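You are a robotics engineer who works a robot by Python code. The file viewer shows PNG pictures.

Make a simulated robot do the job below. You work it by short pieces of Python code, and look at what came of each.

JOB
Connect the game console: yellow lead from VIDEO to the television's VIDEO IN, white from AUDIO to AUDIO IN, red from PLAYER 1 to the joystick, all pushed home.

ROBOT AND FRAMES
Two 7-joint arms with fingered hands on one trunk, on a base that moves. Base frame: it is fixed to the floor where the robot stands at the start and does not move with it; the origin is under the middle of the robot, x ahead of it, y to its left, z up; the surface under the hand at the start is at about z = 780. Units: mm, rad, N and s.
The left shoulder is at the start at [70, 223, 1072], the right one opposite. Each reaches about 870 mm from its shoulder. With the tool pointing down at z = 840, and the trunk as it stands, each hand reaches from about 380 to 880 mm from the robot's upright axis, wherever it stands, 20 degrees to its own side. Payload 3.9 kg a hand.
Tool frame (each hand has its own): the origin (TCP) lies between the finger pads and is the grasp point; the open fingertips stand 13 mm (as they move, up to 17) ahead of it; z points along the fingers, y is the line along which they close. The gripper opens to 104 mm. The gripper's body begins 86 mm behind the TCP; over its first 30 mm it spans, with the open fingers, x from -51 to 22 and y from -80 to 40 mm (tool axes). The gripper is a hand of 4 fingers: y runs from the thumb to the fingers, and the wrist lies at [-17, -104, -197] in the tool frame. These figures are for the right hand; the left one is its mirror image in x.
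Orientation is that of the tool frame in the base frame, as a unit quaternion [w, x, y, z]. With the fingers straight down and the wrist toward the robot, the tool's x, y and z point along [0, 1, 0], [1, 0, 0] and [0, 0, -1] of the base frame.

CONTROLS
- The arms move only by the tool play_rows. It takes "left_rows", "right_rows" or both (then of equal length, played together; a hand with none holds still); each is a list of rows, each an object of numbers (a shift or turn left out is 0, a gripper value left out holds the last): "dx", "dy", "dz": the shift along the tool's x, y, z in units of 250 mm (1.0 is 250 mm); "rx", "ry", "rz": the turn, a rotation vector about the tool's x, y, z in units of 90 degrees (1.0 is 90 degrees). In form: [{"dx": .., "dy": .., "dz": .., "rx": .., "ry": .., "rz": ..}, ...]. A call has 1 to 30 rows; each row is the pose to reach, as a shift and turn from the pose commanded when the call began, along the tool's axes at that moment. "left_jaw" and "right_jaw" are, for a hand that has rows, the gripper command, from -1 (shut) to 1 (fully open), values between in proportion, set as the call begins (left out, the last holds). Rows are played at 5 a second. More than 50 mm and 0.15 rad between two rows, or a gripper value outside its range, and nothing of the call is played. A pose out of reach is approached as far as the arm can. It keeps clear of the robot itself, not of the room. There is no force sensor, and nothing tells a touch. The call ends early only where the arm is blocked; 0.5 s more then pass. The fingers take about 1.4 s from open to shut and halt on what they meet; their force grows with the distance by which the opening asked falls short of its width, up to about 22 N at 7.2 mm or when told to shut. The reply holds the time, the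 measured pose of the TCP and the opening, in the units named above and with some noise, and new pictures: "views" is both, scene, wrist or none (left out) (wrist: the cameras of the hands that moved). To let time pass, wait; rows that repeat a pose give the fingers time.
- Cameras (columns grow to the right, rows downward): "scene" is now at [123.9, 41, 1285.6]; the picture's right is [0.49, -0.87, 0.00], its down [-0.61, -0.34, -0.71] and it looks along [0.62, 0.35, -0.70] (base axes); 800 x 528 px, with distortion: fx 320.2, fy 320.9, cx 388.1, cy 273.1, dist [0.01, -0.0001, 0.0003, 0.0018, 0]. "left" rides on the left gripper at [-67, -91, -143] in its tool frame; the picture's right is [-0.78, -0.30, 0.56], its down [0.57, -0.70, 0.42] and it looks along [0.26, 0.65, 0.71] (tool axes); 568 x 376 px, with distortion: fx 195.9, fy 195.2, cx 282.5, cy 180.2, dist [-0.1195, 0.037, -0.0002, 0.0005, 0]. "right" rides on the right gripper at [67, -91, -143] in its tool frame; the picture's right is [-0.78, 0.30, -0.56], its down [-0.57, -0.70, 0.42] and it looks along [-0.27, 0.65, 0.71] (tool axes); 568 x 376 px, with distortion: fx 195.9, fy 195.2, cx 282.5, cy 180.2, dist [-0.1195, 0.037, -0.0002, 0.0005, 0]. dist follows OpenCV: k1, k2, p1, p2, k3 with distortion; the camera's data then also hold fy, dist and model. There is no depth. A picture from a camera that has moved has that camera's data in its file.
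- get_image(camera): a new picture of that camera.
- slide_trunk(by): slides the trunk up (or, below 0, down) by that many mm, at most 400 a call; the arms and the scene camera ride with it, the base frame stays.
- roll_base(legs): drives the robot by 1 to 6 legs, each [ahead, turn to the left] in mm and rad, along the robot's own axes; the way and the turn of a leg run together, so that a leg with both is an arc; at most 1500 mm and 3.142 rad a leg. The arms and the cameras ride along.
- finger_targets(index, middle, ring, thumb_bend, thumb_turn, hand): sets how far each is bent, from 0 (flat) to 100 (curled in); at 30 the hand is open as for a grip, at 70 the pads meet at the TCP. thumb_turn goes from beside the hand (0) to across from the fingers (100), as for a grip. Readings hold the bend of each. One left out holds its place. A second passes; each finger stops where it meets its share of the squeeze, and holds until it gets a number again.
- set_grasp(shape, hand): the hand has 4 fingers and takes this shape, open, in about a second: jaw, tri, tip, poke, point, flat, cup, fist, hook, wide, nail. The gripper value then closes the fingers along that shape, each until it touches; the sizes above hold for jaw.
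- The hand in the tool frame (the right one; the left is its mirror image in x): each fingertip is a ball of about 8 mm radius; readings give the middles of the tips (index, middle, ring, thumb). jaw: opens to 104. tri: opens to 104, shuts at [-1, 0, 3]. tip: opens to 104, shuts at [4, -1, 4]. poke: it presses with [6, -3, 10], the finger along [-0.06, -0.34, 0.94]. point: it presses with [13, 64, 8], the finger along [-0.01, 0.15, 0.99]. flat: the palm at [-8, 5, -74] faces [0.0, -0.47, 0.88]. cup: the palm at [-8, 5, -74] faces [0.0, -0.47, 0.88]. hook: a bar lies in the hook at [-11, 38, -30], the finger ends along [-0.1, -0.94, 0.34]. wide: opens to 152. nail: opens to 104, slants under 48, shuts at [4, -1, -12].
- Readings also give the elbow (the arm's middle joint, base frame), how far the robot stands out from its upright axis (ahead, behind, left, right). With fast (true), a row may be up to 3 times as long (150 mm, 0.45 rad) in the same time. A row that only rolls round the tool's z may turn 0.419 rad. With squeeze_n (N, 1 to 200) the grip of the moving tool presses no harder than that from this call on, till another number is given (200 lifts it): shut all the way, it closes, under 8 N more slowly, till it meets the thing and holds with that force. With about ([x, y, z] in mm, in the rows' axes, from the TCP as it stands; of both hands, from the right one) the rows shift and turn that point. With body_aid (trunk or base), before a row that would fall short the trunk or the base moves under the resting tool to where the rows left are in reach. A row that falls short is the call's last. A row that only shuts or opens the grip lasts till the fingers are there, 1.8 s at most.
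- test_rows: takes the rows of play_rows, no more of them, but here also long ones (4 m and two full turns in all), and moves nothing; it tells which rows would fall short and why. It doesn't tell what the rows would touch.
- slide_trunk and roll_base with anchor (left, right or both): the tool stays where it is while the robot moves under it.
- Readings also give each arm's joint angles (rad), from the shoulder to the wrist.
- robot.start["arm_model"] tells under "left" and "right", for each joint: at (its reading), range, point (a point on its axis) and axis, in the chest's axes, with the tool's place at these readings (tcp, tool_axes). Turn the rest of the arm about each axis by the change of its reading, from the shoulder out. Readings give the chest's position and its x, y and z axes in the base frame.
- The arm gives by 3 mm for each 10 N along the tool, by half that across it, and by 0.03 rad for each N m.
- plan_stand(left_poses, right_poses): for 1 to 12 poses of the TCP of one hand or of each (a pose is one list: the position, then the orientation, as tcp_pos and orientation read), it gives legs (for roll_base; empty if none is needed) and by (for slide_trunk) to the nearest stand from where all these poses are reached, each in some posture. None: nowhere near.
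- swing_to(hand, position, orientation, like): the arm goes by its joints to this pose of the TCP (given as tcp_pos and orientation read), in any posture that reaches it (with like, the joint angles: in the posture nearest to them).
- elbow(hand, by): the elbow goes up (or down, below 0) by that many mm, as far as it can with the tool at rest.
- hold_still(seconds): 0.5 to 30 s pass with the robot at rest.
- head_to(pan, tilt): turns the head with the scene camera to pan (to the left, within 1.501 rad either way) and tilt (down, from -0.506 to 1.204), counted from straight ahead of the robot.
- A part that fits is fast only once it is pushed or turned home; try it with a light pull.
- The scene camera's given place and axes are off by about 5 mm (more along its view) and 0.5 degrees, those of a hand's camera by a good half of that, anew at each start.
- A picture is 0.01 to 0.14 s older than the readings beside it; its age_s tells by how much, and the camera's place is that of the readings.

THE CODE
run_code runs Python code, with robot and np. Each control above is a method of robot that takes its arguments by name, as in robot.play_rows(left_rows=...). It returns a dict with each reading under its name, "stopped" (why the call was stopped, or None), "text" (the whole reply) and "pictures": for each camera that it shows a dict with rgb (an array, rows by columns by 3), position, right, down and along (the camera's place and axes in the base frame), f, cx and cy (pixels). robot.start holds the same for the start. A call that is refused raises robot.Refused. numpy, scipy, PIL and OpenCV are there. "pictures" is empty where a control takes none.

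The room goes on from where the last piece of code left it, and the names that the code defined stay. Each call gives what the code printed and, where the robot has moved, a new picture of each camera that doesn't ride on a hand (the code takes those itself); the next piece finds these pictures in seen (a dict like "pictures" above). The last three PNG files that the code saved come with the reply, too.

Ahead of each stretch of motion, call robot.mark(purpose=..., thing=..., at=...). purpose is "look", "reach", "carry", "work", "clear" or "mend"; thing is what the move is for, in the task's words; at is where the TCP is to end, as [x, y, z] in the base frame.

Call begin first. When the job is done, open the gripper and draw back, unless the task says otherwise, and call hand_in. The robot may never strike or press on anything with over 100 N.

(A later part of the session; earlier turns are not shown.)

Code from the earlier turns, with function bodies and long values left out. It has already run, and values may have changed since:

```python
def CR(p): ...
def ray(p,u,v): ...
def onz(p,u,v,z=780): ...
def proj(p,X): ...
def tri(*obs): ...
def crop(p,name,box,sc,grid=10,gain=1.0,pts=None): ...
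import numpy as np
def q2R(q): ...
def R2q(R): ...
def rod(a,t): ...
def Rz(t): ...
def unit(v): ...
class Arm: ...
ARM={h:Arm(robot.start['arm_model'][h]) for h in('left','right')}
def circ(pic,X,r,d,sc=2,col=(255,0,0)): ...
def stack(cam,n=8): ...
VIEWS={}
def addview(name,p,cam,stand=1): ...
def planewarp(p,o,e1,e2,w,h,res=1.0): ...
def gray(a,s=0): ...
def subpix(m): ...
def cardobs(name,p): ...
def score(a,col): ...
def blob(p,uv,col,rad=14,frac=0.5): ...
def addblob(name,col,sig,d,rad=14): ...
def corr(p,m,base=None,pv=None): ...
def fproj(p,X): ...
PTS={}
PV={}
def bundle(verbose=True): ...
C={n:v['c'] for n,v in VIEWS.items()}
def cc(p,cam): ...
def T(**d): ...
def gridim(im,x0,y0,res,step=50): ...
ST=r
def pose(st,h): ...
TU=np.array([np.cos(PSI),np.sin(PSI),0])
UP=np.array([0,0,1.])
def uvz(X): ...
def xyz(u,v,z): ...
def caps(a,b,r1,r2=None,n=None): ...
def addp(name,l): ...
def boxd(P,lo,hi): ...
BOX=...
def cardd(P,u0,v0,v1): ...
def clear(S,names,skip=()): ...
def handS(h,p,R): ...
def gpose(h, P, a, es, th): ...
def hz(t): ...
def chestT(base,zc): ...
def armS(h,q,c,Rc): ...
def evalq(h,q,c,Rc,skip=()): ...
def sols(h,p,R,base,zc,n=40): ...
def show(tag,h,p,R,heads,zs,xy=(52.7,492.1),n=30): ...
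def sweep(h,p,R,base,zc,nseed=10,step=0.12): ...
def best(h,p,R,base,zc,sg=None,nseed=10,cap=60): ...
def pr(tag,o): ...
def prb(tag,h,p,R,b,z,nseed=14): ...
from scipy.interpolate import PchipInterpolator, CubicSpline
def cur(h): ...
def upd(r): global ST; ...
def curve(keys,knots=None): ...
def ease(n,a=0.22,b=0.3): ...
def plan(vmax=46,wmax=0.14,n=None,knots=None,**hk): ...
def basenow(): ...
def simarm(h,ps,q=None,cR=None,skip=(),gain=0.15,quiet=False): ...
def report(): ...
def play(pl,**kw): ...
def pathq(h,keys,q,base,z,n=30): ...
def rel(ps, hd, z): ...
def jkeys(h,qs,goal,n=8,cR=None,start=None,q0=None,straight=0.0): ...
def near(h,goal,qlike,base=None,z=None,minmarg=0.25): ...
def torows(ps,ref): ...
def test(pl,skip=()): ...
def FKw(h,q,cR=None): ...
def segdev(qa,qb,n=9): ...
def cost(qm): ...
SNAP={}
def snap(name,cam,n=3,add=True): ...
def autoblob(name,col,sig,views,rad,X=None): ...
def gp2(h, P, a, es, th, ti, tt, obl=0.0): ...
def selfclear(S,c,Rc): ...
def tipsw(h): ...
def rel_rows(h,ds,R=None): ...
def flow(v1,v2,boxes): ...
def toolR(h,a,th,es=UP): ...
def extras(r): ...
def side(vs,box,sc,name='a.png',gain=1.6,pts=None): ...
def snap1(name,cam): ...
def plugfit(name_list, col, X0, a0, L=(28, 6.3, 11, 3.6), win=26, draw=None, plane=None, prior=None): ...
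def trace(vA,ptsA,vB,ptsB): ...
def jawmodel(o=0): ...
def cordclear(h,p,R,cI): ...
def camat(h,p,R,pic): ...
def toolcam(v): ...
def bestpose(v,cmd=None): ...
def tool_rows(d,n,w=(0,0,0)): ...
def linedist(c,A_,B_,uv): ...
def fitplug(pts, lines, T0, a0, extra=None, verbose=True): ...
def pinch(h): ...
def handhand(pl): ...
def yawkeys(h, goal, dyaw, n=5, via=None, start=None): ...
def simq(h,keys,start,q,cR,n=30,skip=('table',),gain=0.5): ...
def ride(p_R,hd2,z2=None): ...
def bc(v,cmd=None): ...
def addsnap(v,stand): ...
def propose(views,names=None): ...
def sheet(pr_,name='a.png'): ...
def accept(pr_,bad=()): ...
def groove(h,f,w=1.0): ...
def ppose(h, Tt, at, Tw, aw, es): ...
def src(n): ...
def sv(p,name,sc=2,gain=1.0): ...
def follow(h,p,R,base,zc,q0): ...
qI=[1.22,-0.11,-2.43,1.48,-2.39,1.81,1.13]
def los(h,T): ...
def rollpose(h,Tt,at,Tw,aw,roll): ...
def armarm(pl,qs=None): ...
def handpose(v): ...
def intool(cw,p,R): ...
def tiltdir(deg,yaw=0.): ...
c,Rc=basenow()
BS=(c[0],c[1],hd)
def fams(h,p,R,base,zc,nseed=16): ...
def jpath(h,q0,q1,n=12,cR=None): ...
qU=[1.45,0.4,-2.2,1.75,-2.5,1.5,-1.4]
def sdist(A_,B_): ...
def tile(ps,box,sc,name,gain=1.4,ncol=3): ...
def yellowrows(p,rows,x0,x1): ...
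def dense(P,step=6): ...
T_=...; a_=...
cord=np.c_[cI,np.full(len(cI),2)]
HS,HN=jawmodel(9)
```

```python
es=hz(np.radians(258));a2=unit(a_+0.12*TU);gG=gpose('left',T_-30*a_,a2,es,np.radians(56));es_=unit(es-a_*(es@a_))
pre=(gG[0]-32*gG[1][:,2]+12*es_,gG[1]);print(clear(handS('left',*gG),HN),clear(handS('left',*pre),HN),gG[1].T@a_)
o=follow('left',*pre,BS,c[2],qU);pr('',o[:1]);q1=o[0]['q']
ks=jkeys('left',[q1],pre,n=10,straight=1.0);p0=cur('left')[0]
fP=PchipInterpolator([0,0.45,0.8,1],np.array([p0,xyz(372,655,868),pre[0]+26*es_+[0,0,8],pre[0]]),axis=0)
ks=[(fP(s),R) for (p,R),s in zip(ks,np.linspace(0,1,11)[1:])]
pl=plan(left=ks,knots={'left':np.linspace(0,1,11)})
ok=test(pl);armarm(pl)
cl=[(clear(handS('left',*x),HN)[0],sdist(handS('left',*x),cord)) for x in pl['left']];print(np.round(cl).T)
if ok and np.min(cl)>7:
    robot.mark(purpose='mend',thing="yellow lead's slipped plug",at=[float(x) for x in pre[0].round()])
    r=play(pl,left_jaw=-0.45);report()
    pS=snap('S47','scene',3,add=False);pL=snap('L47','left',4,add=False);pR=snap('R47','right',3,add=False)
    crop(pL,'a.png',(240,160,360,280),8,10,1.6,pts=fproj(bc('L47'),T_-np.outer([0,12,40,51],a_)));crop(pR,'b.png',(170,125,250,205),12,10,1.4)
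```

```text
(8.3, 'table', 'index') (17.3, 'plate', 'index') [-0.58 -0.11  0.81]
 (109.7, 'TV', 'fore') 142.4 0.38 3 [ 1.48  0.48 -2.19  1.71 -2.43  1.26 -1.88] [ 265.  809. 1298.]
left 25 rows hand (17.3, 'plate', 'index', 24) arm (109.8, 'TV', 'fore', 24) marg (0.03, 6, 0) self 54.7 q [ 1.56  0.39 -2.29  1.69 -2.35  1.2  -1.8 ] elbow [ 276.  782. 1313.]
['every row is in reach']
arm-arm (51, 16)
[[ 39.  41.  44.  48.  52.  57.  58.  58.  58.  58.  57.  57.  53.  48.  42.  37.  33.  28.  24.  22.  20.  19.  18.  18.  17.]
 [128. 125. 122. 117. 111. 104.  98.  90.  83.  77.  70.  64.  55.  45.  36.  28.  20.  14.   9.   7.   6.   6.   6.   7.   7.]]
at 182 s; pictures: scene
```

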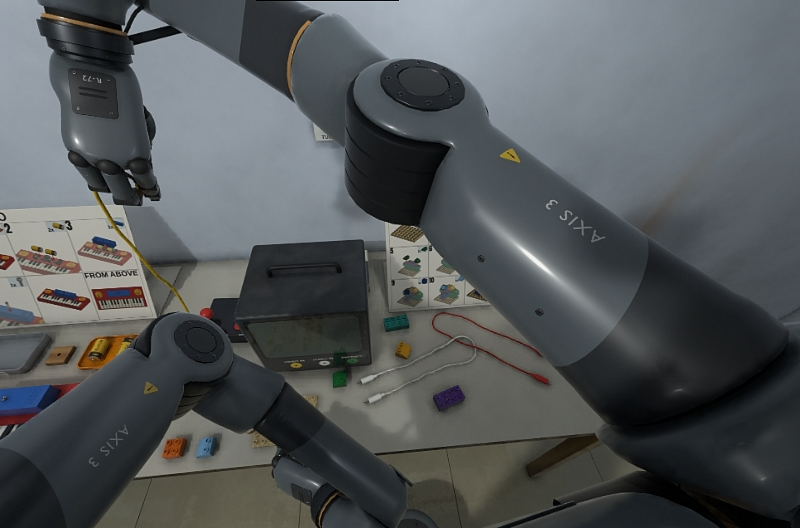

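```python
pre=(gG[0]-32*gG[1][:,2]+14*es_+4*gG[1][:,1],gG[1])
fP=PchipInterpolator([0,0.45,0.8,1],np.array([p0,xyz(374,655,868),pre[0]+26*es_+[0,0,8],pre[0]]),axis=0)
ks=[(fP(s),R) for (p,R),s in zip(ks,np.linspace(0,1,11)[1:])]
pl=plan(left=ks,knots={'left':np.linspace(0,1,11)})
ok=test(pl)
cl=[(clear(handS('left',*x),HN)[0],sdist(handS('left',*x),cord)) for x in pl['left']];print(np.round(cl).T)
if ok and np.min(cl)>7:
    robot.mark(purpose='mend',thing="yellow lead's slipped plug",at=[float(x) for x in pre[0].round()])
    r=play(pl,left_jaw=-0.45);report()
    pS=snap('S47','scene',3,add=False);pL=snap('L47','left',4,add=False);pR=snap('R47','right',3,add=False)
    crop(pL,'a.png',(240,160,360,280),8,10,1.6,pts=fproj(bc('L47'),T_-np.outer([0,12,40,51],a_)));crop(pR,'b.png',(170,125,250,205),12,10,1.4)
```

```text
left 25 rows hand (16.1, 'plate', 'index', 24) arm (106.6, 'TV', 'fore', 24) marg (0.03, 6, 0) self 55.0 q [ 1.56  0.38 -2.28  1.68 -2.34  1.19 -1.81] elbow [ 277.  780. 1311.]
['every row is in reach']
[[ 39.  41.  44.  48.  52.  57.  58.  58.  58.  58.  57.  56.  53.  47.  41.  35.  32.  26.  23.  21.  19.  18.  17.  16.  16.]
 [128. 125. 121. 116. 110. 103.  97.  89.  82.  76.  69.  63.  54.  45.  36.  28.  21.  16.  12.  11.  10.  10.  11.  11.  12.]]
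left err [ 1.11 -0.61  0.15] mrad [1.67 1.71 2.44]
["left joints allow a turn about the tool's z of: [0.698, -2.793]"]
left [349.5 749.1 827.9] w 27.6 q [ 1.6   0.33 -2.33  1.67 -2.29  1.15 -1.77] elbow [283.0, 761.6, 1318.8] arm (106.6, 'TV', 'fore') hand (16.4, 'plate', 'index')
right [ 452.7  781.9 1280.4] w 0.3 q [ 1.89  0.06 -1.19  0.37 -1.09  1.8   0.7 ] elbow [321.2, 462.2, 1401.4] arm (278.4, 'wall', 'fore') hand (235.7, 'handle', 'index')
t 187.1 chest [-37.4, 468.6, 1314.0] [-36.1, 468.0, 0.245]
at 187 s; pictures: scene, a.png, b.png
```

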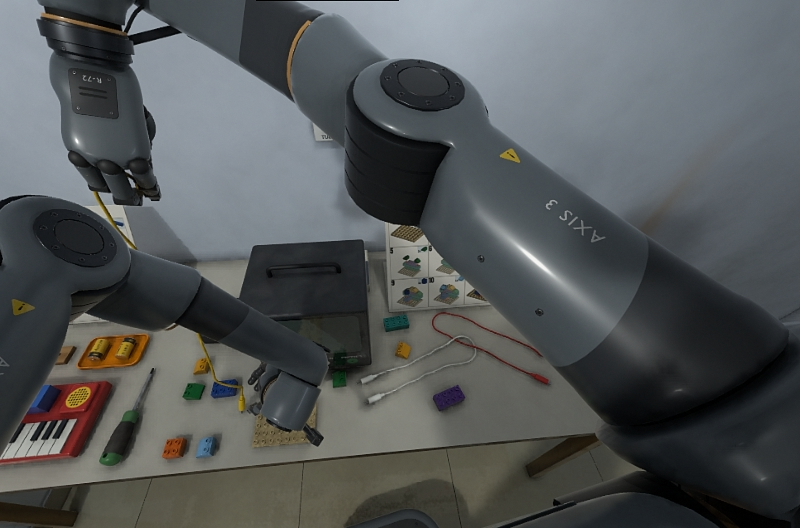

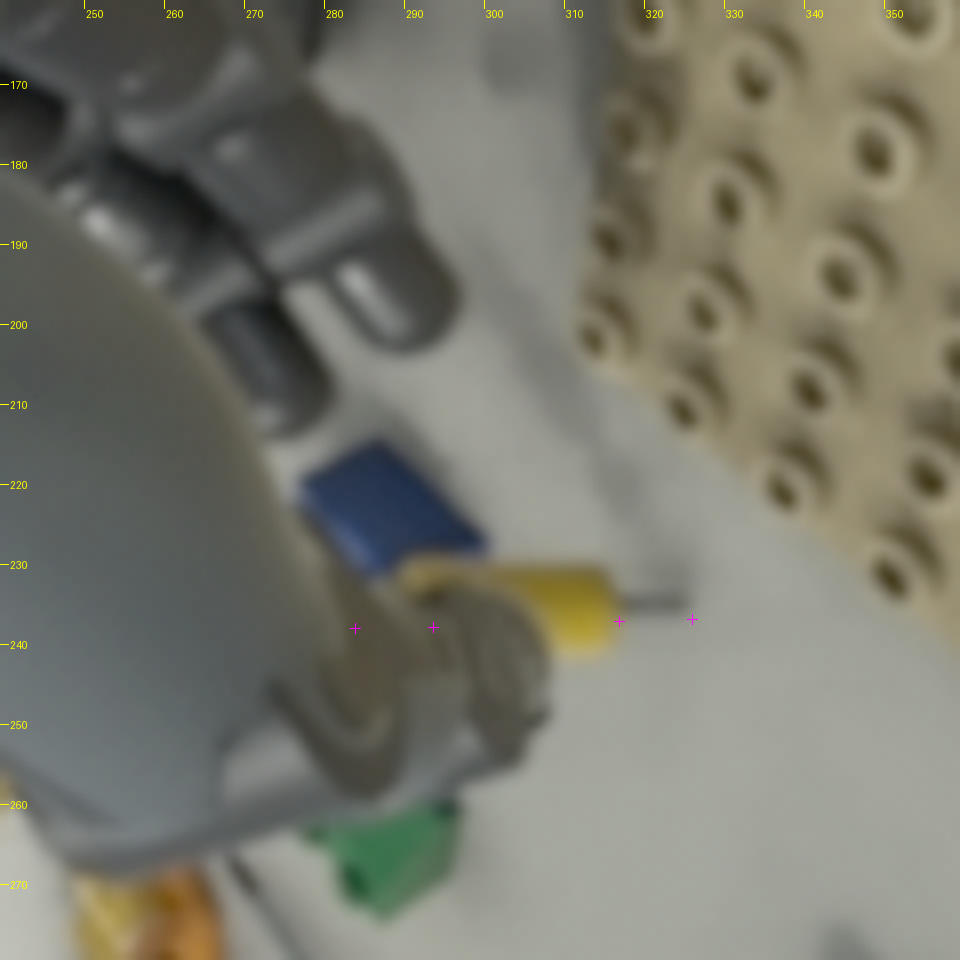

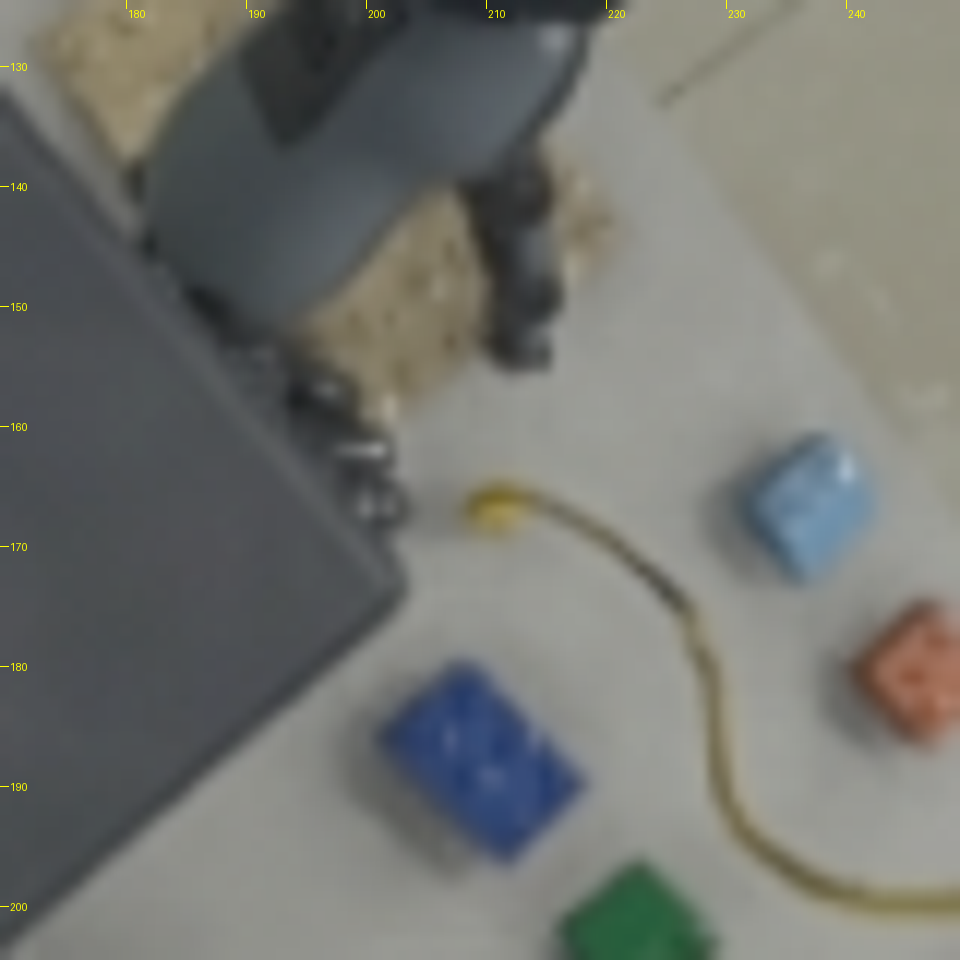

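```python
crop(pL,'a.png',(280,215,335,255),20,5,1.6);crop(pS,'b.png',(222,375,262,420),22,5,1.4)
for v in ['S47','L47','R47']: addsnap(v,5)
pp_=propose(['S47','L47','R47']);sheet(pp_,'c.png')
```

```text
at 187 s; pictures: a.png, b.png, c.png
```

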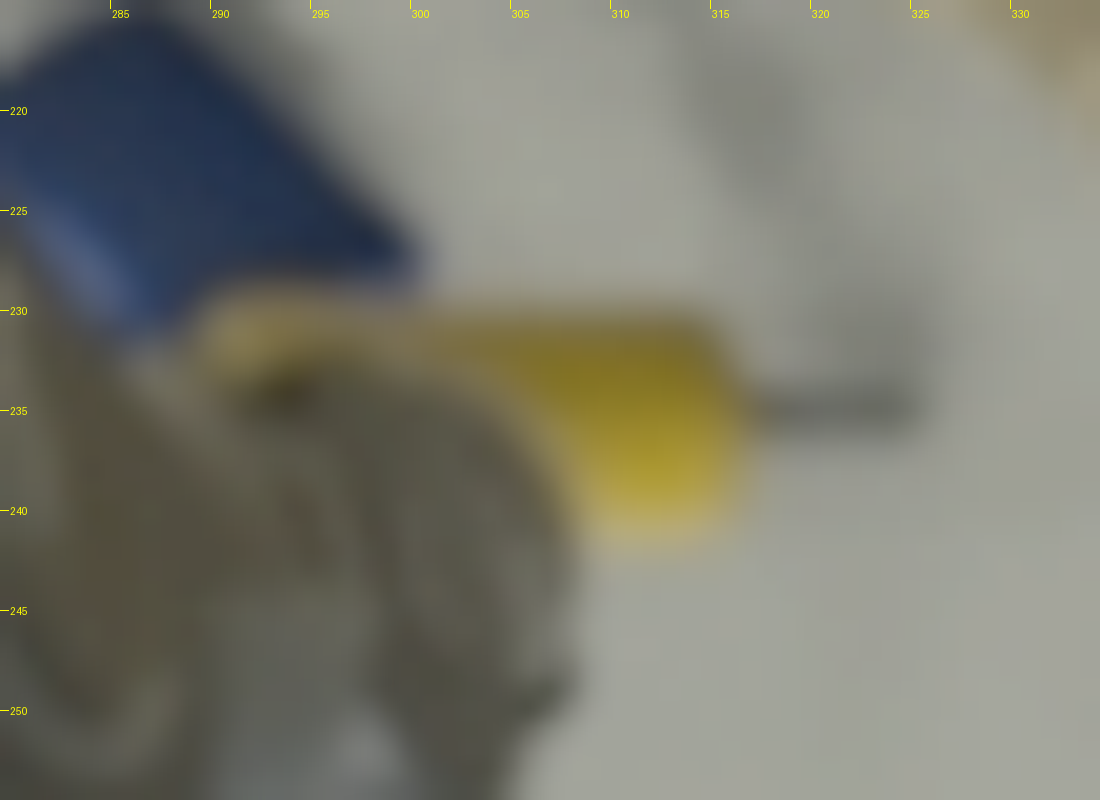

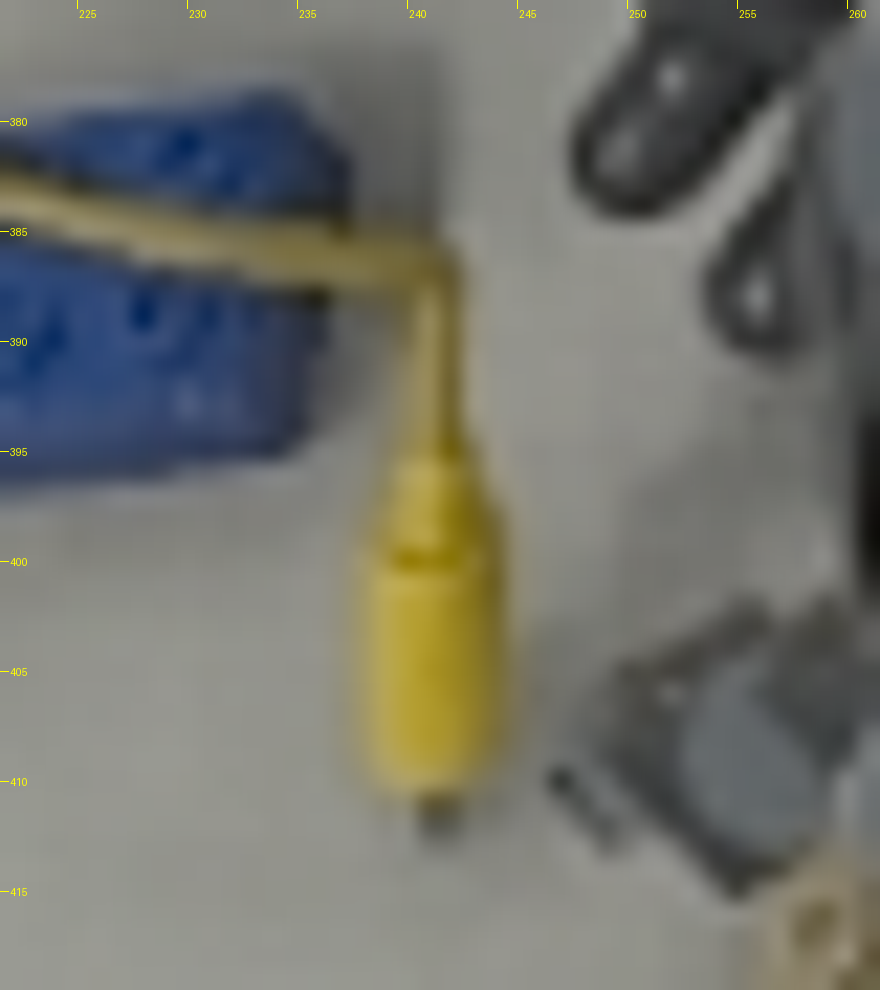

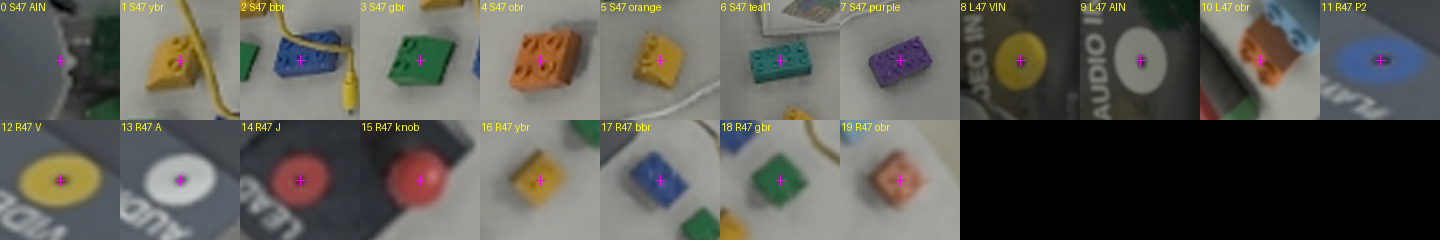

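```python
accept(pp_,bad=(0,1,2,10));bundle(False);print({k:PTS[k].round(1) for k in['VIN','AIN']},PV['L47'])
for v in ['S47','L47','R47']: C[v]=VIEWS[v]['c']
cL,cS,cR=C['L47'],C['S47'],C['R47']
T_,a_=fitplug([(cL,0,(325.7,235.0),.5),(cL,12,(315.3,235.5),.7),(cS,0,(241.3,412.3),.7),(cS,26,(241.2,404.7),.5),(cS,51,(241.2,395.7),.7),(cR,26,(210.8,166.7),.5)],[(cL,(300,235.3),.5),(cS,(241.2,408),.3)],T_,a_,lambda T,a:[(T[2]-781)/1.5])
print(uvz(T_),uvz(a_))
hp=handpose('L47');bp=bestpose('L47');print(hp[0]-bp[0],hp[0]-pl['left'][-1][0])
print('plug in tool',hp[1].T@(T_-30*a_-hp[0]),hp[1].T@a_,ST['left_fingertips'])
```

```text
{'VIN': array([429.1, 685.5, 817.8]), 'AIN': array([434.2, 620.6, 817.8])} [ 0.05 -0.08 -0.12 -0.07 -0.16  0.16]
tip [335.84 796.13 780.02] a [-0.41  0.18 -0.89] res [-0.8  0.2  0.8 -0.3  0.   1.1  0.2 -0.8  0.2 -0.1  0.3  0.4  0.5 -0.4 -0.7] sd [0.66 0.99 0.77 1.25 2.24]
[396.09 767.93 780.02] [-0.4   0.21 -0.89]
[0.51 0.88 0.18] [1.39 0.94 0.38]
plug in tool [11.53  0.05 43.93] [-0.62 -0.14  0.77] [[-8.5, 22.0, 3.5], [10.6, 22.3, 4.2], [31.3, 23.2, -0.5], [0.6, -24.1, 3.2]]
at 187 s; pictures: none, as the robot has not moved
```

```python
d=hp[1].T@(T_-30*a_-hp[0])-np.array([-0.3,2.0,2.2]);p0,R0=cur('left');pg=hp[0]+hp[1]@d;print(d,clear(handS('left',pg,R0),HN))
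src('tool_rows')
robot.mark(purpose='mend',thing="yellow lead's slipped plug",at=[float(x) for x in pg.round()])
r=upd(robot.play_rows(left_rows=tool_rows(d,5)));print(r['stopped'],cur('left')[0]-pg)
pL=snap('L48','left',2,add=False)
tc=toolcam('L48');crop(pL,'a.png',(255,185,335,265),12,10,1.6,pts=fproj(tc,np.array([-0.3,2,2.2])+np.outer([30,18,-10,-21],hp[1].T@a_)))
```

```text
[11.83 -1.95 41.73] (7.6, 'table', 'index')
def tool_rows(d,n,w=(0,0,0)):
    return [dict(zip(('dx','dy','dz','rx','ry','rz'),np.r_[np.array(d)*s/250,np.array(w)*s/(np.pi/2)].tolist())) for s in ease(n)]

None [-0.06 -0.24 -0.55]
at 188 s; pictures: scene, a.png
```

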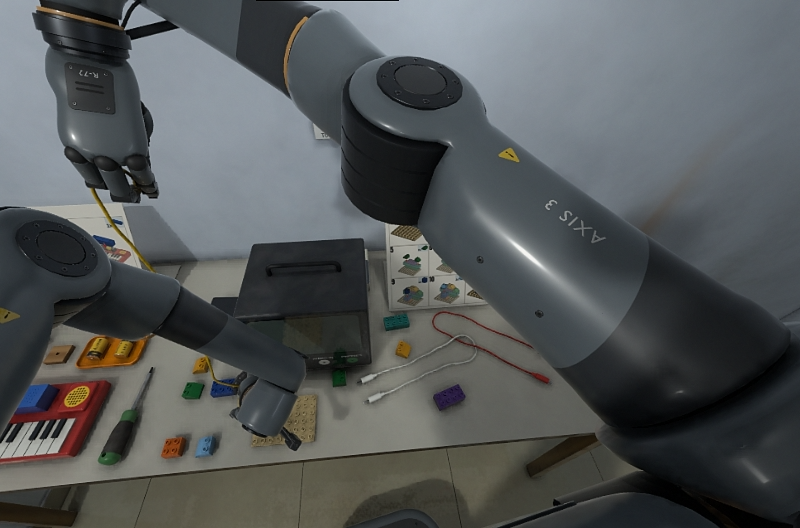

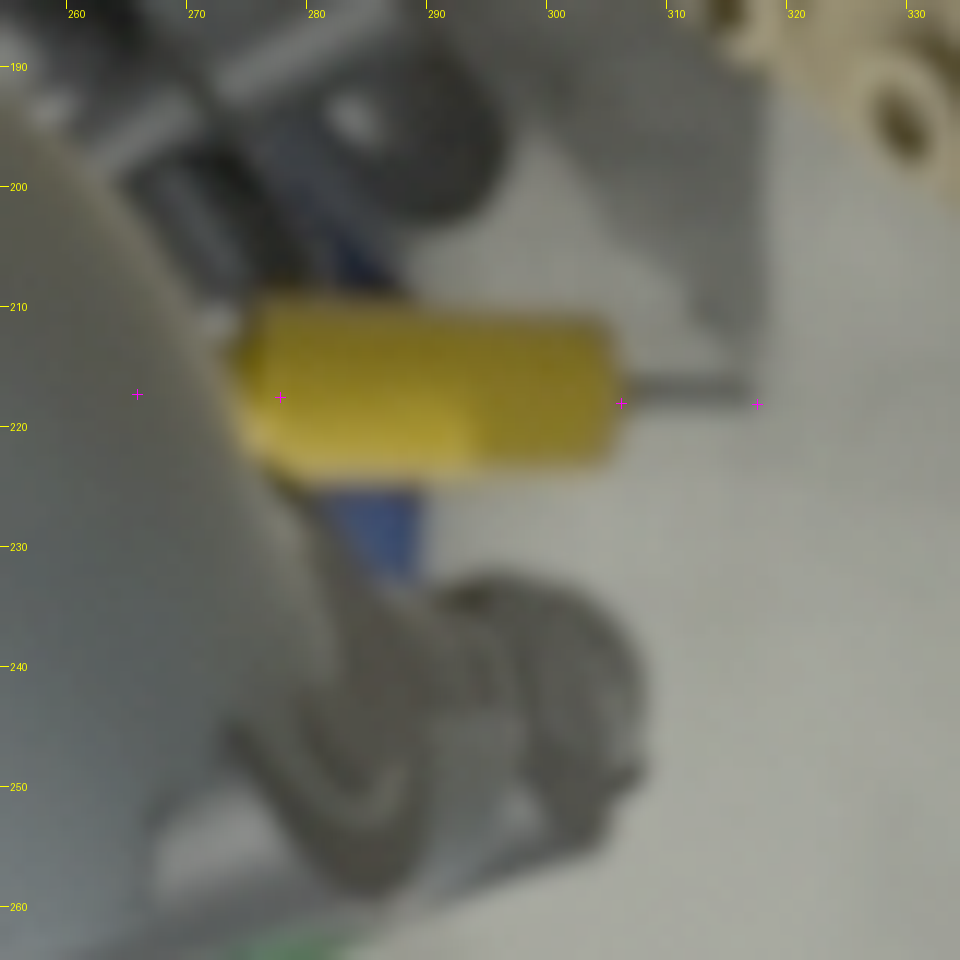

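```python
r=upd(robot.play_rows(left_rows=[{}],left_jaw=-1,squeeze_n=7));print(r['stopped'],ST['left_width'],ST['left_fingertips'],ST['left_bend']);report()
pL=snap('L49','left',2,add=False);side(['L48','L49'],(255,185,335,265),9,'a.png',1.8)
```

```text
None 4.9 [[-6.6, 9.3, 3.8], [10.8, 7.6, 4.4], [30.0, 4.9, 0.8], [0.3, -15.3, 2.7]] [69.0, 70.0, 71.0, 65.0, 100.0]
left [347.  789.1 808.7] w 4.9 q [ 1.56  0.38 -2.39  1.66 -2.38  1.1  -1.74] elbow [276.9, 780.9, 1309.2] arm (103.6, 'TV', 'fore') hand (7.2, 'table', 'index')
right [ 452.6  782.5 1280.4] w 0.3 q [ 1.9   0.05 -1.19  0.35 -1.09  1.81  0.7 ] elbow [320.1, 465.3, 1400.3] arm (277.8, 'wall', 'fore') hand (235.9, 'handle', 'index')
t 189.6 chest [-36.7, 469.1, 1309.0] [-36.1, 468.0, 0.245]
at 190 s; pictures: scene, a.png
```

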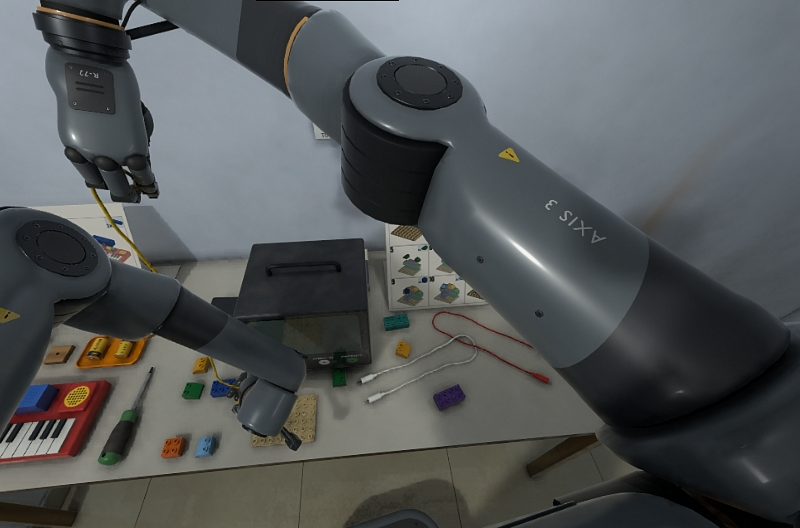

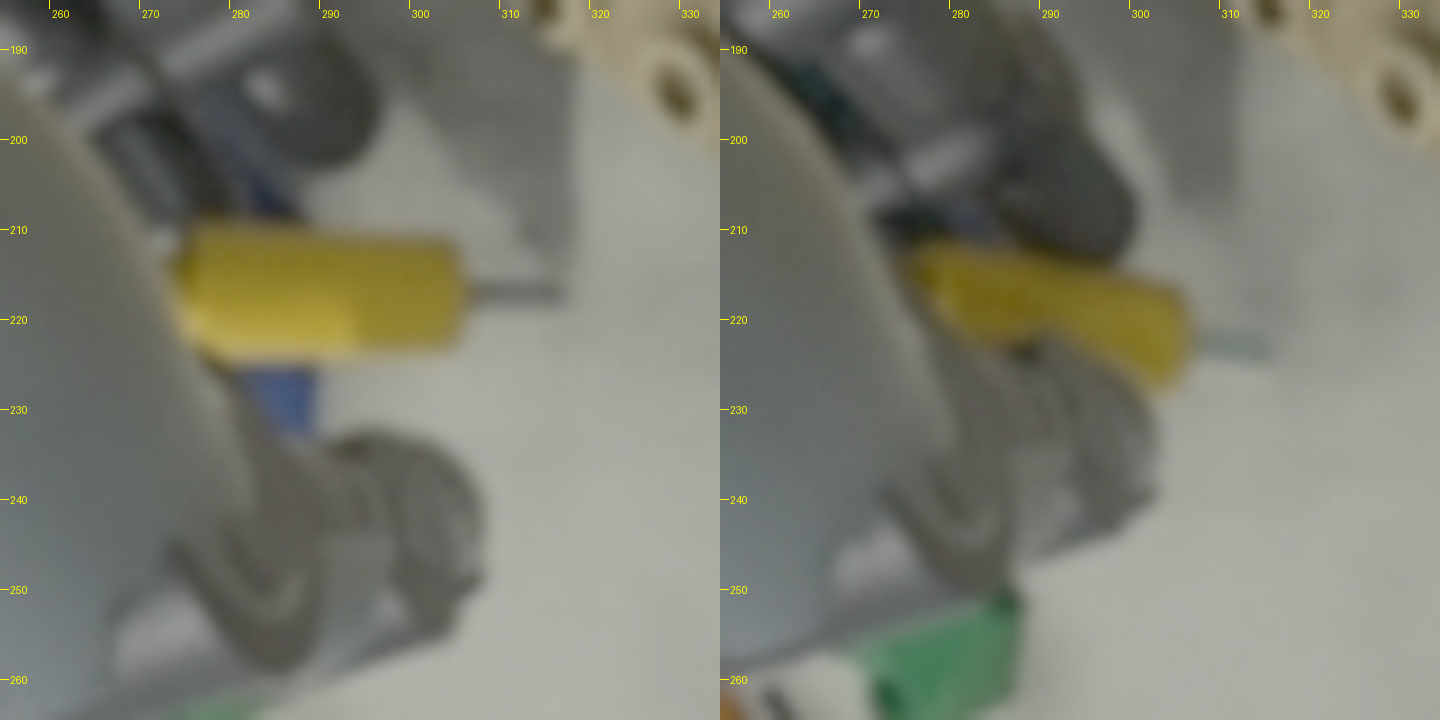

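```python
r=upd(robot.play_rows(left_rows=[{}],left_jaw=-1,squeeze_n=13));print(r['stopped'],ST['left_width'],ST['left_fingertips'],ST['left_bend'])
pL=snap('L50','left',3,add=False);side(['L49','L50'],(255,185,335,265),9,'a.png',1.8)
```

```text
None 3.4 [[-6.5, 8.7, 5.2], [10.8, 7.6, 4.4], [30.2, 2.6, -0.3], [1.3, -14.4, 3.3]] [68.0, 70.0, 71.0, 66.0, 100.0]
at 191 s; pictures: scene, a.png
```

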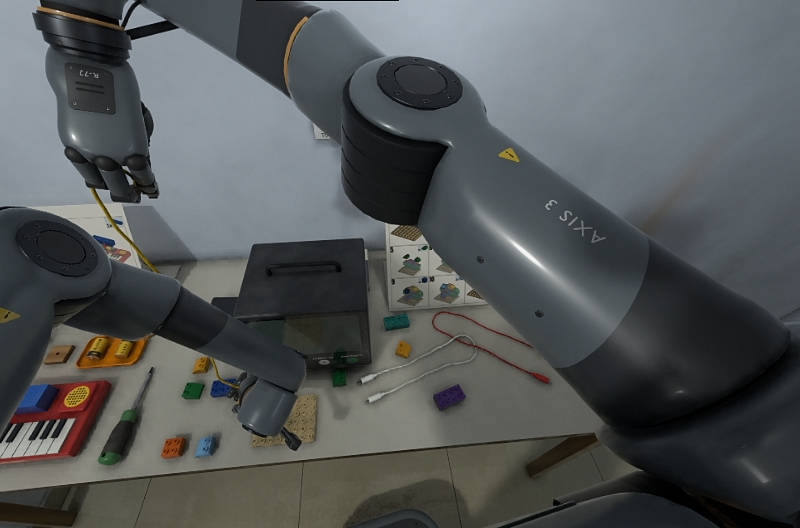

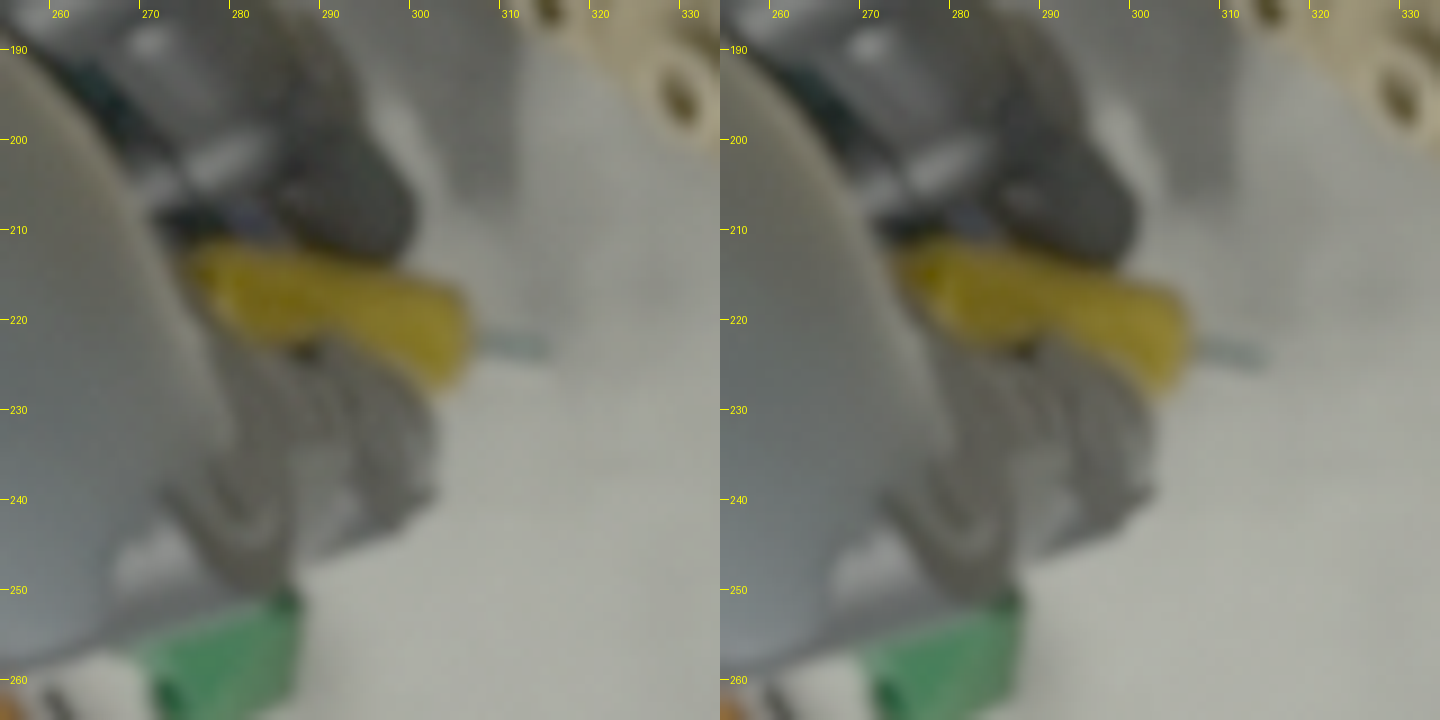

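```python
pS=snap('S50','scene',3,add=False);pR=snap('R50','right',3,add=False)
tc=toolcam('L50');ft=np.array(ST['left_fingertips']);bp=bestpose('L50')
ex=groove('left',ft)
TA,aA=fitplug([(tc,0,(315.5,224.6),.5),(tc,12,(304.6,222.6),.6),(tc,40,(279.5,217.7),1.)],[(tc,(310,223.5),.4)],np.array([-15,-4,27.]),np.array([-.55,-.15,.8]),lambda T,a:list(ex(T,a))[:3]+[((bp[0]+bp[1]@T)[2]-780.5)/2])
print(np.degrees(np.arctan2(aA[2],-aA[0])))
P4=bp[0]+(TA-np.outer([0,12,40,51],aA))@bp[1].T
crop(pS,'a.png',(215,365,265,425),16,5,1.4,pts=fproj(C['S50'],P4));crop(pR,'b.png',(190,145,235,185),22,5,1.4,pts=fproj(bc('R50'),P4))
```

```text
tip [-13.23  -5.25  28.12] a [-0.43 -0.15  0.89] res [-0.4 -0.3  0.9  0.4 -0.5  0.7  0.2 -0.7  0.8  1.1  0.9] sd [0.66 0.83 1.35 1.5  2.32]
63.945588819584074
at 191 s; pictures: a.png, b.png
```

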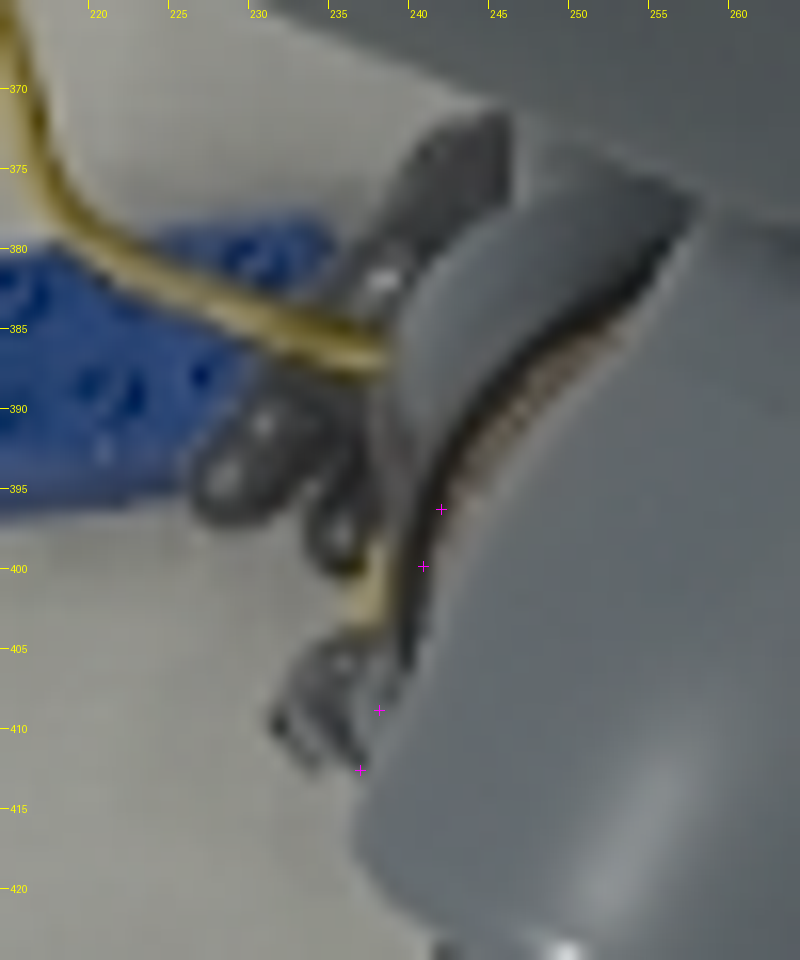

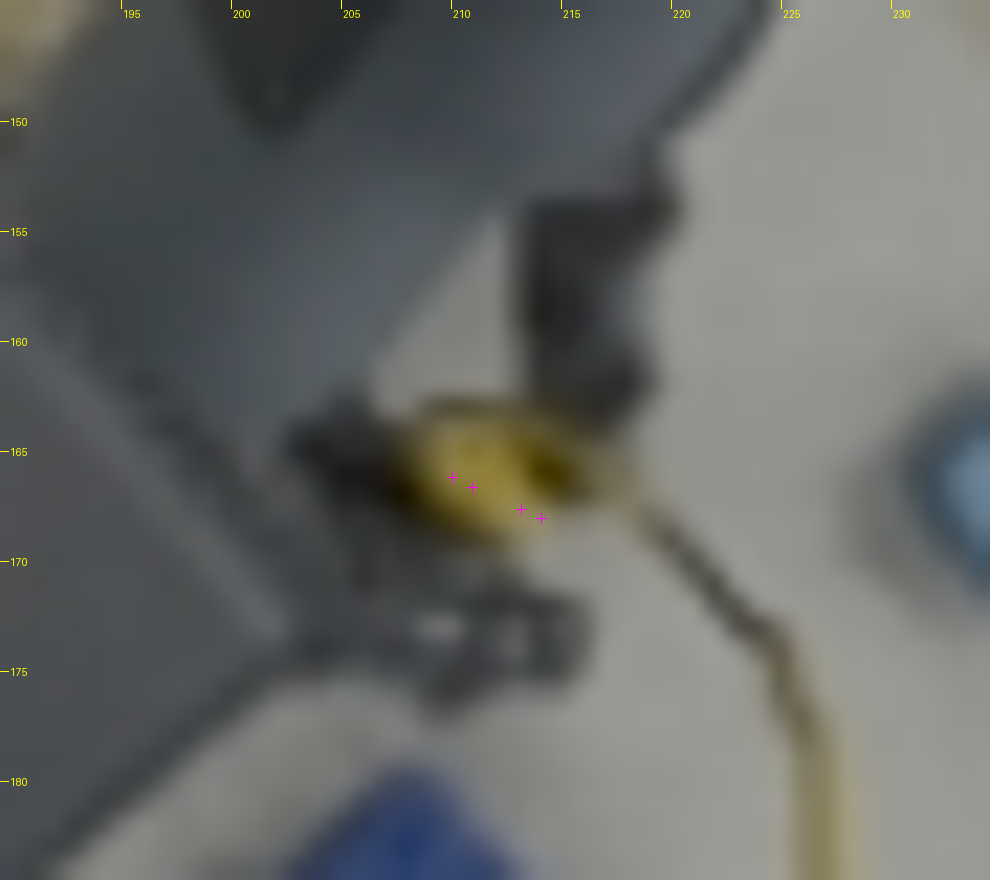

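```python
HS,HN=jawmodel(2)
VIN=PTS['VIN'].copy();AIN=PTS['AIN'].copy();c,Rc=basenow()
pI,RI=ppose('left',TA,aA,VIN,tiltdir(1.5),UP);LOS=RI@los('left',TA);print(pI,LOS,clear(handS('left',pI,RI),HN))
g1=(pI-40*LOS,RI)
o=follow('left',*g1,BS,c[2],qI);pr('',o[:1]);q1=o[0]['q'];oI=follow('left',pI,RI,BS,c[2],qI);pr('',oI[:1])
SL=np.vstack([armS('left',q1,c,Rc)[0][3:],handS('left',*g1)]);SL2=np.vstack([armS('left',oI[0]['q'],c,Rc)[0][3:]])
tipw=g1[0]+RI@TA
def visible(cam,X,S,boxes=('TV',)):
    P=np.linspace(cam['position'],X,60)[:-5];d=min(boxd(uvz(P),np.array(BOX[b][0],float),np.array(BOX[b][1],float)).min() for b in boxes)
    return round(float(d)),round(sdist(np.c_[P,np.zeros(len(P))],S))
pR,RR=cur('right');qRn=np.array(ST['right_joint angles']);res=[]
for yw in (0,-0.4,-0.8):
  for u_ in (440,470,500):
    for v_ in (780,810):
      for z_ in (1040,1080):
        g=(xyz(u_,v_,z_),Rz(yw)@RR);A=ARM['right'];q,ok=A.ik(Rc.T@(g[0]-c),Rc.T@g[1],qRn,40)
        if not ok: continue
        e=evalq('right',q,c,Rc);S=np.vstack([armS('right',q,c,Rc)[0][3:],handS('right',*g)]);cam=camat('right',*g,SNAP['R50']['p'])
        print(yw,u_,v_,z_,'marg',e['marg'],'TV',clear(handS('right',*g),HN)[0],'L',round(sdist(S,SL)),round(sdist(S,SL2)),'vis',visible(cam,tipw,SL),fproj(cam,tipw).round(),'dist',round(np.linalg.norm(g[0]-pI)))
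```

```text
[397.66 683.48 819.09] [ 0.53  0.56 -0.64] (-0.5, 'plate', 'ring')
 (93.6, 'table', 'fore') 91.8 0.27 3 [ 1.37 -0.03 -2.3   1.39 -2.3   1.73  0.97] [ 268.  678. 1221.]
 (66.6, 'table', 'fore') 92.5 0.31 6 [ 1.25  0.05 -2.25  1.3  -2.46  1.7   0.88] [ 258.  706. 1196.]
0 440 780 1040 marg 0.43 TV 59.6 L 29 51 vis (2, 33) [136. 127.] dist 256
0 440 780 1080 marg 0.46 TV 80.8 L 44 47 vis (4, 35) [136. 132.] dist 291
0 440 810 1040 marg 0.27 TV 85.7 L 9 35 vis (2, 32) [120. 109.] dist 272
0 440 810 1080 marg 0.31 TV 100.4 L 27 55 vis (4, 34) [122. 116.] dist 306
0 470 780 1040 marg 0.37 TV 47.5 L 38 66 vis (-11, 35) [154. 116.] dist 257
0 470 780 1080 marg 0.41 TV 67.4 L 53 71 vis (-7, 36) [152. 122.] dist 292
0 470 810 1040 marg 0.15 TV 74.7 L 4 36 vis (-11, 34) [139.  98.] dist 273
0 470 810 1080 marg 0.21 TV 89.8 L 26 59 vis (-7, 36) [139. 106.] dist 306
0 500 780 1040 marg 0.27 TV 39.3 L 38 68 vis (-22, 37) [171. 106.] dist 261
0 500 780 1080 marg 0.32 TV 64.3 L 55 87 vis (-18, 38) [167. 112.] dist 296
-0.4 440 780 1040 marg 0.5 TV 54.3 L 22 45 vis (23, 30) [109. 162.] dist 256
-0.4 440 780 1080 marg 0.53 TV 78.7 L 38 49 vis (23, 32) [112. 163.] dist 291
-0.4 440 810 1040 marg 0.36 TV 79.2 L 10 34 vis (23, 29) [ 82. 151.] dist 272
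-0.4 440 810 1080 marg 0.4 TV 99.3 L 28 55 vis (23, 32) [ 89. 153.] dist 306
-0.4 470 780 1040 marg 0.46 TV 49.4 L 40 62 vis (9, 32) [121. 143.] dist 257
-0.4 470 780 1080 marg 0.49 TV 71.2 L 55 71 vis (10, 34) [123. 146.] dist 292
-0.4 470 810 1040 marg 0.31 TV 76.6 L 19 46 vis (9, 31) [ 96. 131.] dist 273
-0.4 470 810 1080 marg 0.35 TV 94.2 L 37 66 vis (10, 33) [101. 136.] dist 306
-0.4 500 780 1040 marg 0.4 TV 48.0 L 49 77 vis (-5, 34) [132. 125.] dist 261
-0.4 500 780 1080 marg 0.44 TV 67.8 L 64 93 vis (-2, 36) [133. 130.] dist 296
-0.4 500 810 1040 marg 0.19 TV 76.6 L 16 47 vis (-5, 33) [109. 113.] dist 277
-0.4 500 810 1080 marg 0.25 TV 91.6 L 36 69 vis (-2, 35) [112. 119.] dist 310
-0.8 440 780 1040 marg 0.53 TV 50.8 L 11 24 vis (26, 27) [102. 206.] dist 256
-0.8 440 780 1080 marg 0.56 TV 76.2 L 14 28 vis (26, 30) [106. 202.] dist 291
-0.8 440 810 1040 marg 0.41 TV 75.1 L 4 21 vis (26, 27) [ 71. 206.] dist 272
-0.8 440 810 1080 marg 0.44 TV 95.6 L 21 26 vis (26, 29) [ 79. 202.] dist 306
-0.8 470 780 1040 marg 0.51 TV 44.3 L 29 53 vis (24, 29) [103. 184.] dist 257
-0.8 470 780 1080 marg 0.54 TV 71.7 L 43 57 vis (24, 31) [107. 182.] dist 292
-0.8 470 810 1040 marg 0.37 TV 70.9 L 16 40 vis (24, 28) [ 72. 183.] dist 273
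-0.8 470 810 1080 marg 0.41 TV 92.1 L 34 55 vis (24, 31) [ 80. 181.] dist 306
-0.8 500 780 1040 marg 0.47 TV 44.3 L 46 69 vis (17, 31) [104. 162.] dist 261
-0.8 500 780 1080 marg 0.5 TV 71.6 L 61 85 vis (18, 33) [108. 163.] dist 296
-0.8 500 810 1040 marg 0.3 TV 70.9 L 24 51 vis (17, 30) [ 74. 159.] dist 277
-0.8 500 810 1080 marg 0.35 TV 92.1 L 42 70 vis (18, 32) [ 82. 161.] dist 310
at 191 s; pictures: none, as the robot has not moved
```

```python
for tl,rl in ((1.5,0),(3,0),(3,5),(4,6)):
    p_,R_=rollpose('left',TA,aA,VIN,tiltdir(tl),np.radians(rl));print(tl,rl,clear(handS('left',p_,R_),HN),clear(handS('left',p_,R_),HN,('plate',)),end='');pr('',follow('left',p_,R_,BS,c[2],qI)[:1])
pI,RI=rollpose('left',TA,aA,VIN,tiltdir(3),np.radians(4));LOS=RI@los('left',TA);g1=(pI-36*LOS,RI)
q1=follow('left',*g1,BS,c[2],qI)[0]['q'];p0,R0=cur('left')
ks=jkeys('left',[q1],g1,n=10,straight=1.0)
fP=PchipInterpolator([0,0.12,0.35,0.7,1],np.array([p0,p0+[-2,-6,24],xyz(398,712,862),xyz(405,655,868),g1[0]]),axis=0)
ksL=[(fP(s),R) for (p,R),s in zip(ks,np.linspace(0,1,11)[1:])]
gR=(xyz(478,775,1060),Rz(-0.5)@RR)
ksR=[(xyz(515,765,1190),Rz(-0.15)@RR),(xyz(505,775,1095),Rz(-0.4)@RR),gR]
pl=plan(left=ksL,right=ksR,knots={'left':np.linspace(0,1,11),'right':np.array([0,0.25,0.6,1])})
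ok=test(pl);armarm(pl)
for i in range(0,len(pl['left']),2):
    x=pl['left'][i];print(i,uvz(x[0]).round(),uvz(pl['right'][i][0]).round(),round(np.linalg.norm(x[0]-pl['right'][i][0])),clear(handS('left',*x),HN),clear(np.r_[x[0]+x[1]@TA,2][None],['pin']))
```

```text
1.5 0 (-0.5, 'plate', 'ring') (5.5, 'table', 'ring') (66.6, 'table', 'fore') 92.5 0.31 6 [ 1.25  0.05 -2.25  1.3  -2.46  1.7   0.88] [ 258.  706. 1196.]
3 0 (0.6, 'plate', 'ring') (6.8, 'table', 'ring') (71.7, 'table', 'fore') 94.4 0.32 6 [ 1.26  0.06 -2.25  1.31 -2.44  1.69  0.86] [ 260.  709. 1200.]
3 5 (1.9, 'plate', 'ring') (7.7, 'table', 'ring') (60.0, 'table', 'fore') 88.0 0.27 6 [ 1.24  0.01 -2.27  1.25 -2.44  1.74  0.81] [ 256.  697. 1191.]
4 6 (3.0, 'plate', 'ring') (8.7, 'table', 'ring') (61.0, 'table', 'fore') 88.1 0.27 6 [ 1.25  0.01 -2.27  1.25 -2.43  1.74  0.78] [ 256.  696. 1192.]
left 24 rows hand (12.5, 'table', 'index', 0) arm (85.5, 'table', 'fore', 23) marg (0.12, 6, 17) self 90.7 q [ 1.3   0.   -2.24  1.36 -2.39  1.8   0.85] elbow [ 262.  691. 1205.]
right 24 rows hand (54.1, 'TV', 'index', 20) arm (201.5, 'handle', 'fore', 20) marg (0.21, 6, 0) self 91.0 q [ 1.59  0.12 -1.47  0.84 -1.13  1.16  1.32] elbow [ 355.  426. 1313.]
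['every row is in reach']
arm-arm (64, 0)
0 [406. 760. 812.] [ 512.  747. 1275.] 476 (12.5, 'table', 'index') (3.0, 'table', 'pin')
2 [405. 758. 823.] [ 513.  752. 1254.] 444 (23.4, 'TV', 'ring') (13.2, 'table', 'pin')
4 [403. 749. 840.] [ 515.  760. 1219.] 395 (27.0, 'TV', 'index') (27.9, 'table', 'pin')
6 [400. 729. 855.] [ 515.  766. 1185.] 351 (31.8, 'TV', 'index') (31.6, 'plate', 'pin')
8 [398. 709. 862.] [ 514.  770. 1151.] 317 (37.8, 'TV', 'index') (38.6, 'plate', 'pin')
10 [398. 690. 865.] [ 510.  773. 1121.] 291 (44.3, 'TV', 'index') (43.1, 'plate', 'pin')
12 [401. 671. 867.] [ 506.  775. 1098.] 274 (51.0, 'TV', 'index') (48.0, 'plate', 'pin')
14 [404. 657. 868.] [ 501.  775. 1084.] 265 (55.4, 'TV', 'index') (52.0, 'TV', 'pin')
16 [410. 646. 865.] [ 495.  776. 1072.] 259 (52.4, 'TV', 'index') (41.7, 'TV', 'pin')
18 [417. 638. 857.] [ 488.  776. 1064.] 259 (40.1, 'plate', 'ring') (30.8, 'TV', 'pin')
20 [424. 633. 849.] [ 482.  775. 1061.] 262 (28.1, 'plate', 'ring') (23.0, 'TV', 'pin')
22 [428. 631. 843.] [ 479.  775. 1060.] 265 (20.8, 'plate', 'ring') (18.4, 'TV', 'pin')
at 191 s; pictures: scene
```

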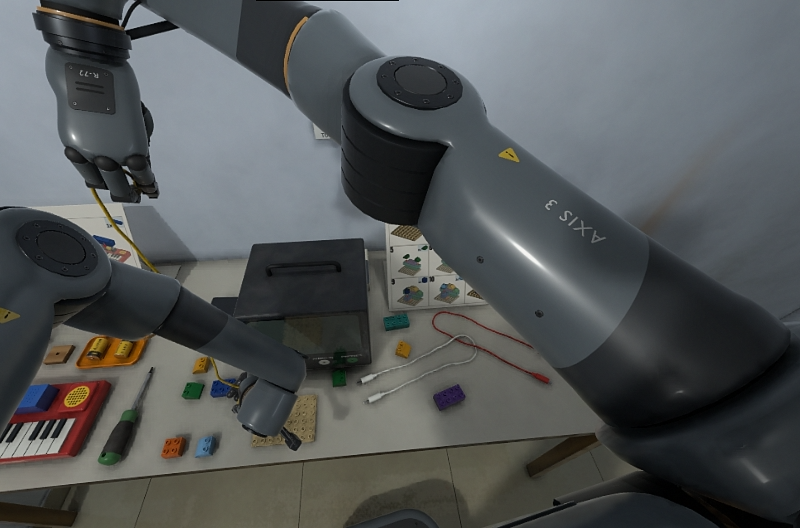

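```python
robot.mark(purpose='carry',thing="yellow lead to the television's VIDEO IN",at=[float(x) for x in g1[0].round()])
r=play(pl);report();print(ST['left_fingertips'],ST['right_fingertips'])
pS=snap('S51','scene',3,add=False);pL=snap('L51','left',4,add=False);pR=snap('R51','right',4,add=False)
sv(pL,'l.png',2,1.2);sv(pR,'r.png',2,1.2)
```

```text
left err [-0.9  -1.4  -0.54] mrad [-3.93 -1.26 -3.67]
right err [-2.17  1.83 -0.3 ] mrad [1.46 6.41 4.99]
["left joints allow a turn about the tool's z of: [0.873, -5.411]", "right joints allow a turn about the tool's z of: [1.047, -0.524]"]
left [378.5 660.3 841.5] w 2.2 q [ 1.19  0.09 -2.12  1.38 -2.58  1.88  0.76] elbow [252.8, 719.8, 1185.6] arm (85.6, 'table', 'fore') hand (18.5, 'plate', 'ring')
right [ 414.8  811.3 1059.7] w 0.3 q [ 1.55  0.1  -1.41  0.83 -1.21  1.19  1.33] elbow [352.1, 432.1, 1303.6] arm (201.7, 'handle', 'fore') hand (56.3, 'TV', 'index')
t 195.7 chest [-35.0, 468.5, 1311.9] [-36.1, 468.0, 0.245]
[[-6.5, 8.7, 5.2], [10.8, 7.6, 4.4], [30.2, 2.6, -0.3], [-0.1, -12.7, 3.6]] [[7.1, 7.1, 5.0], [-11.1, 8.1, 3.8], [-29.0, -1.9, -1.5], [-2.7, -12.2, 1.4]]
at 196 s; pictures: scene, l.png, r.png
```

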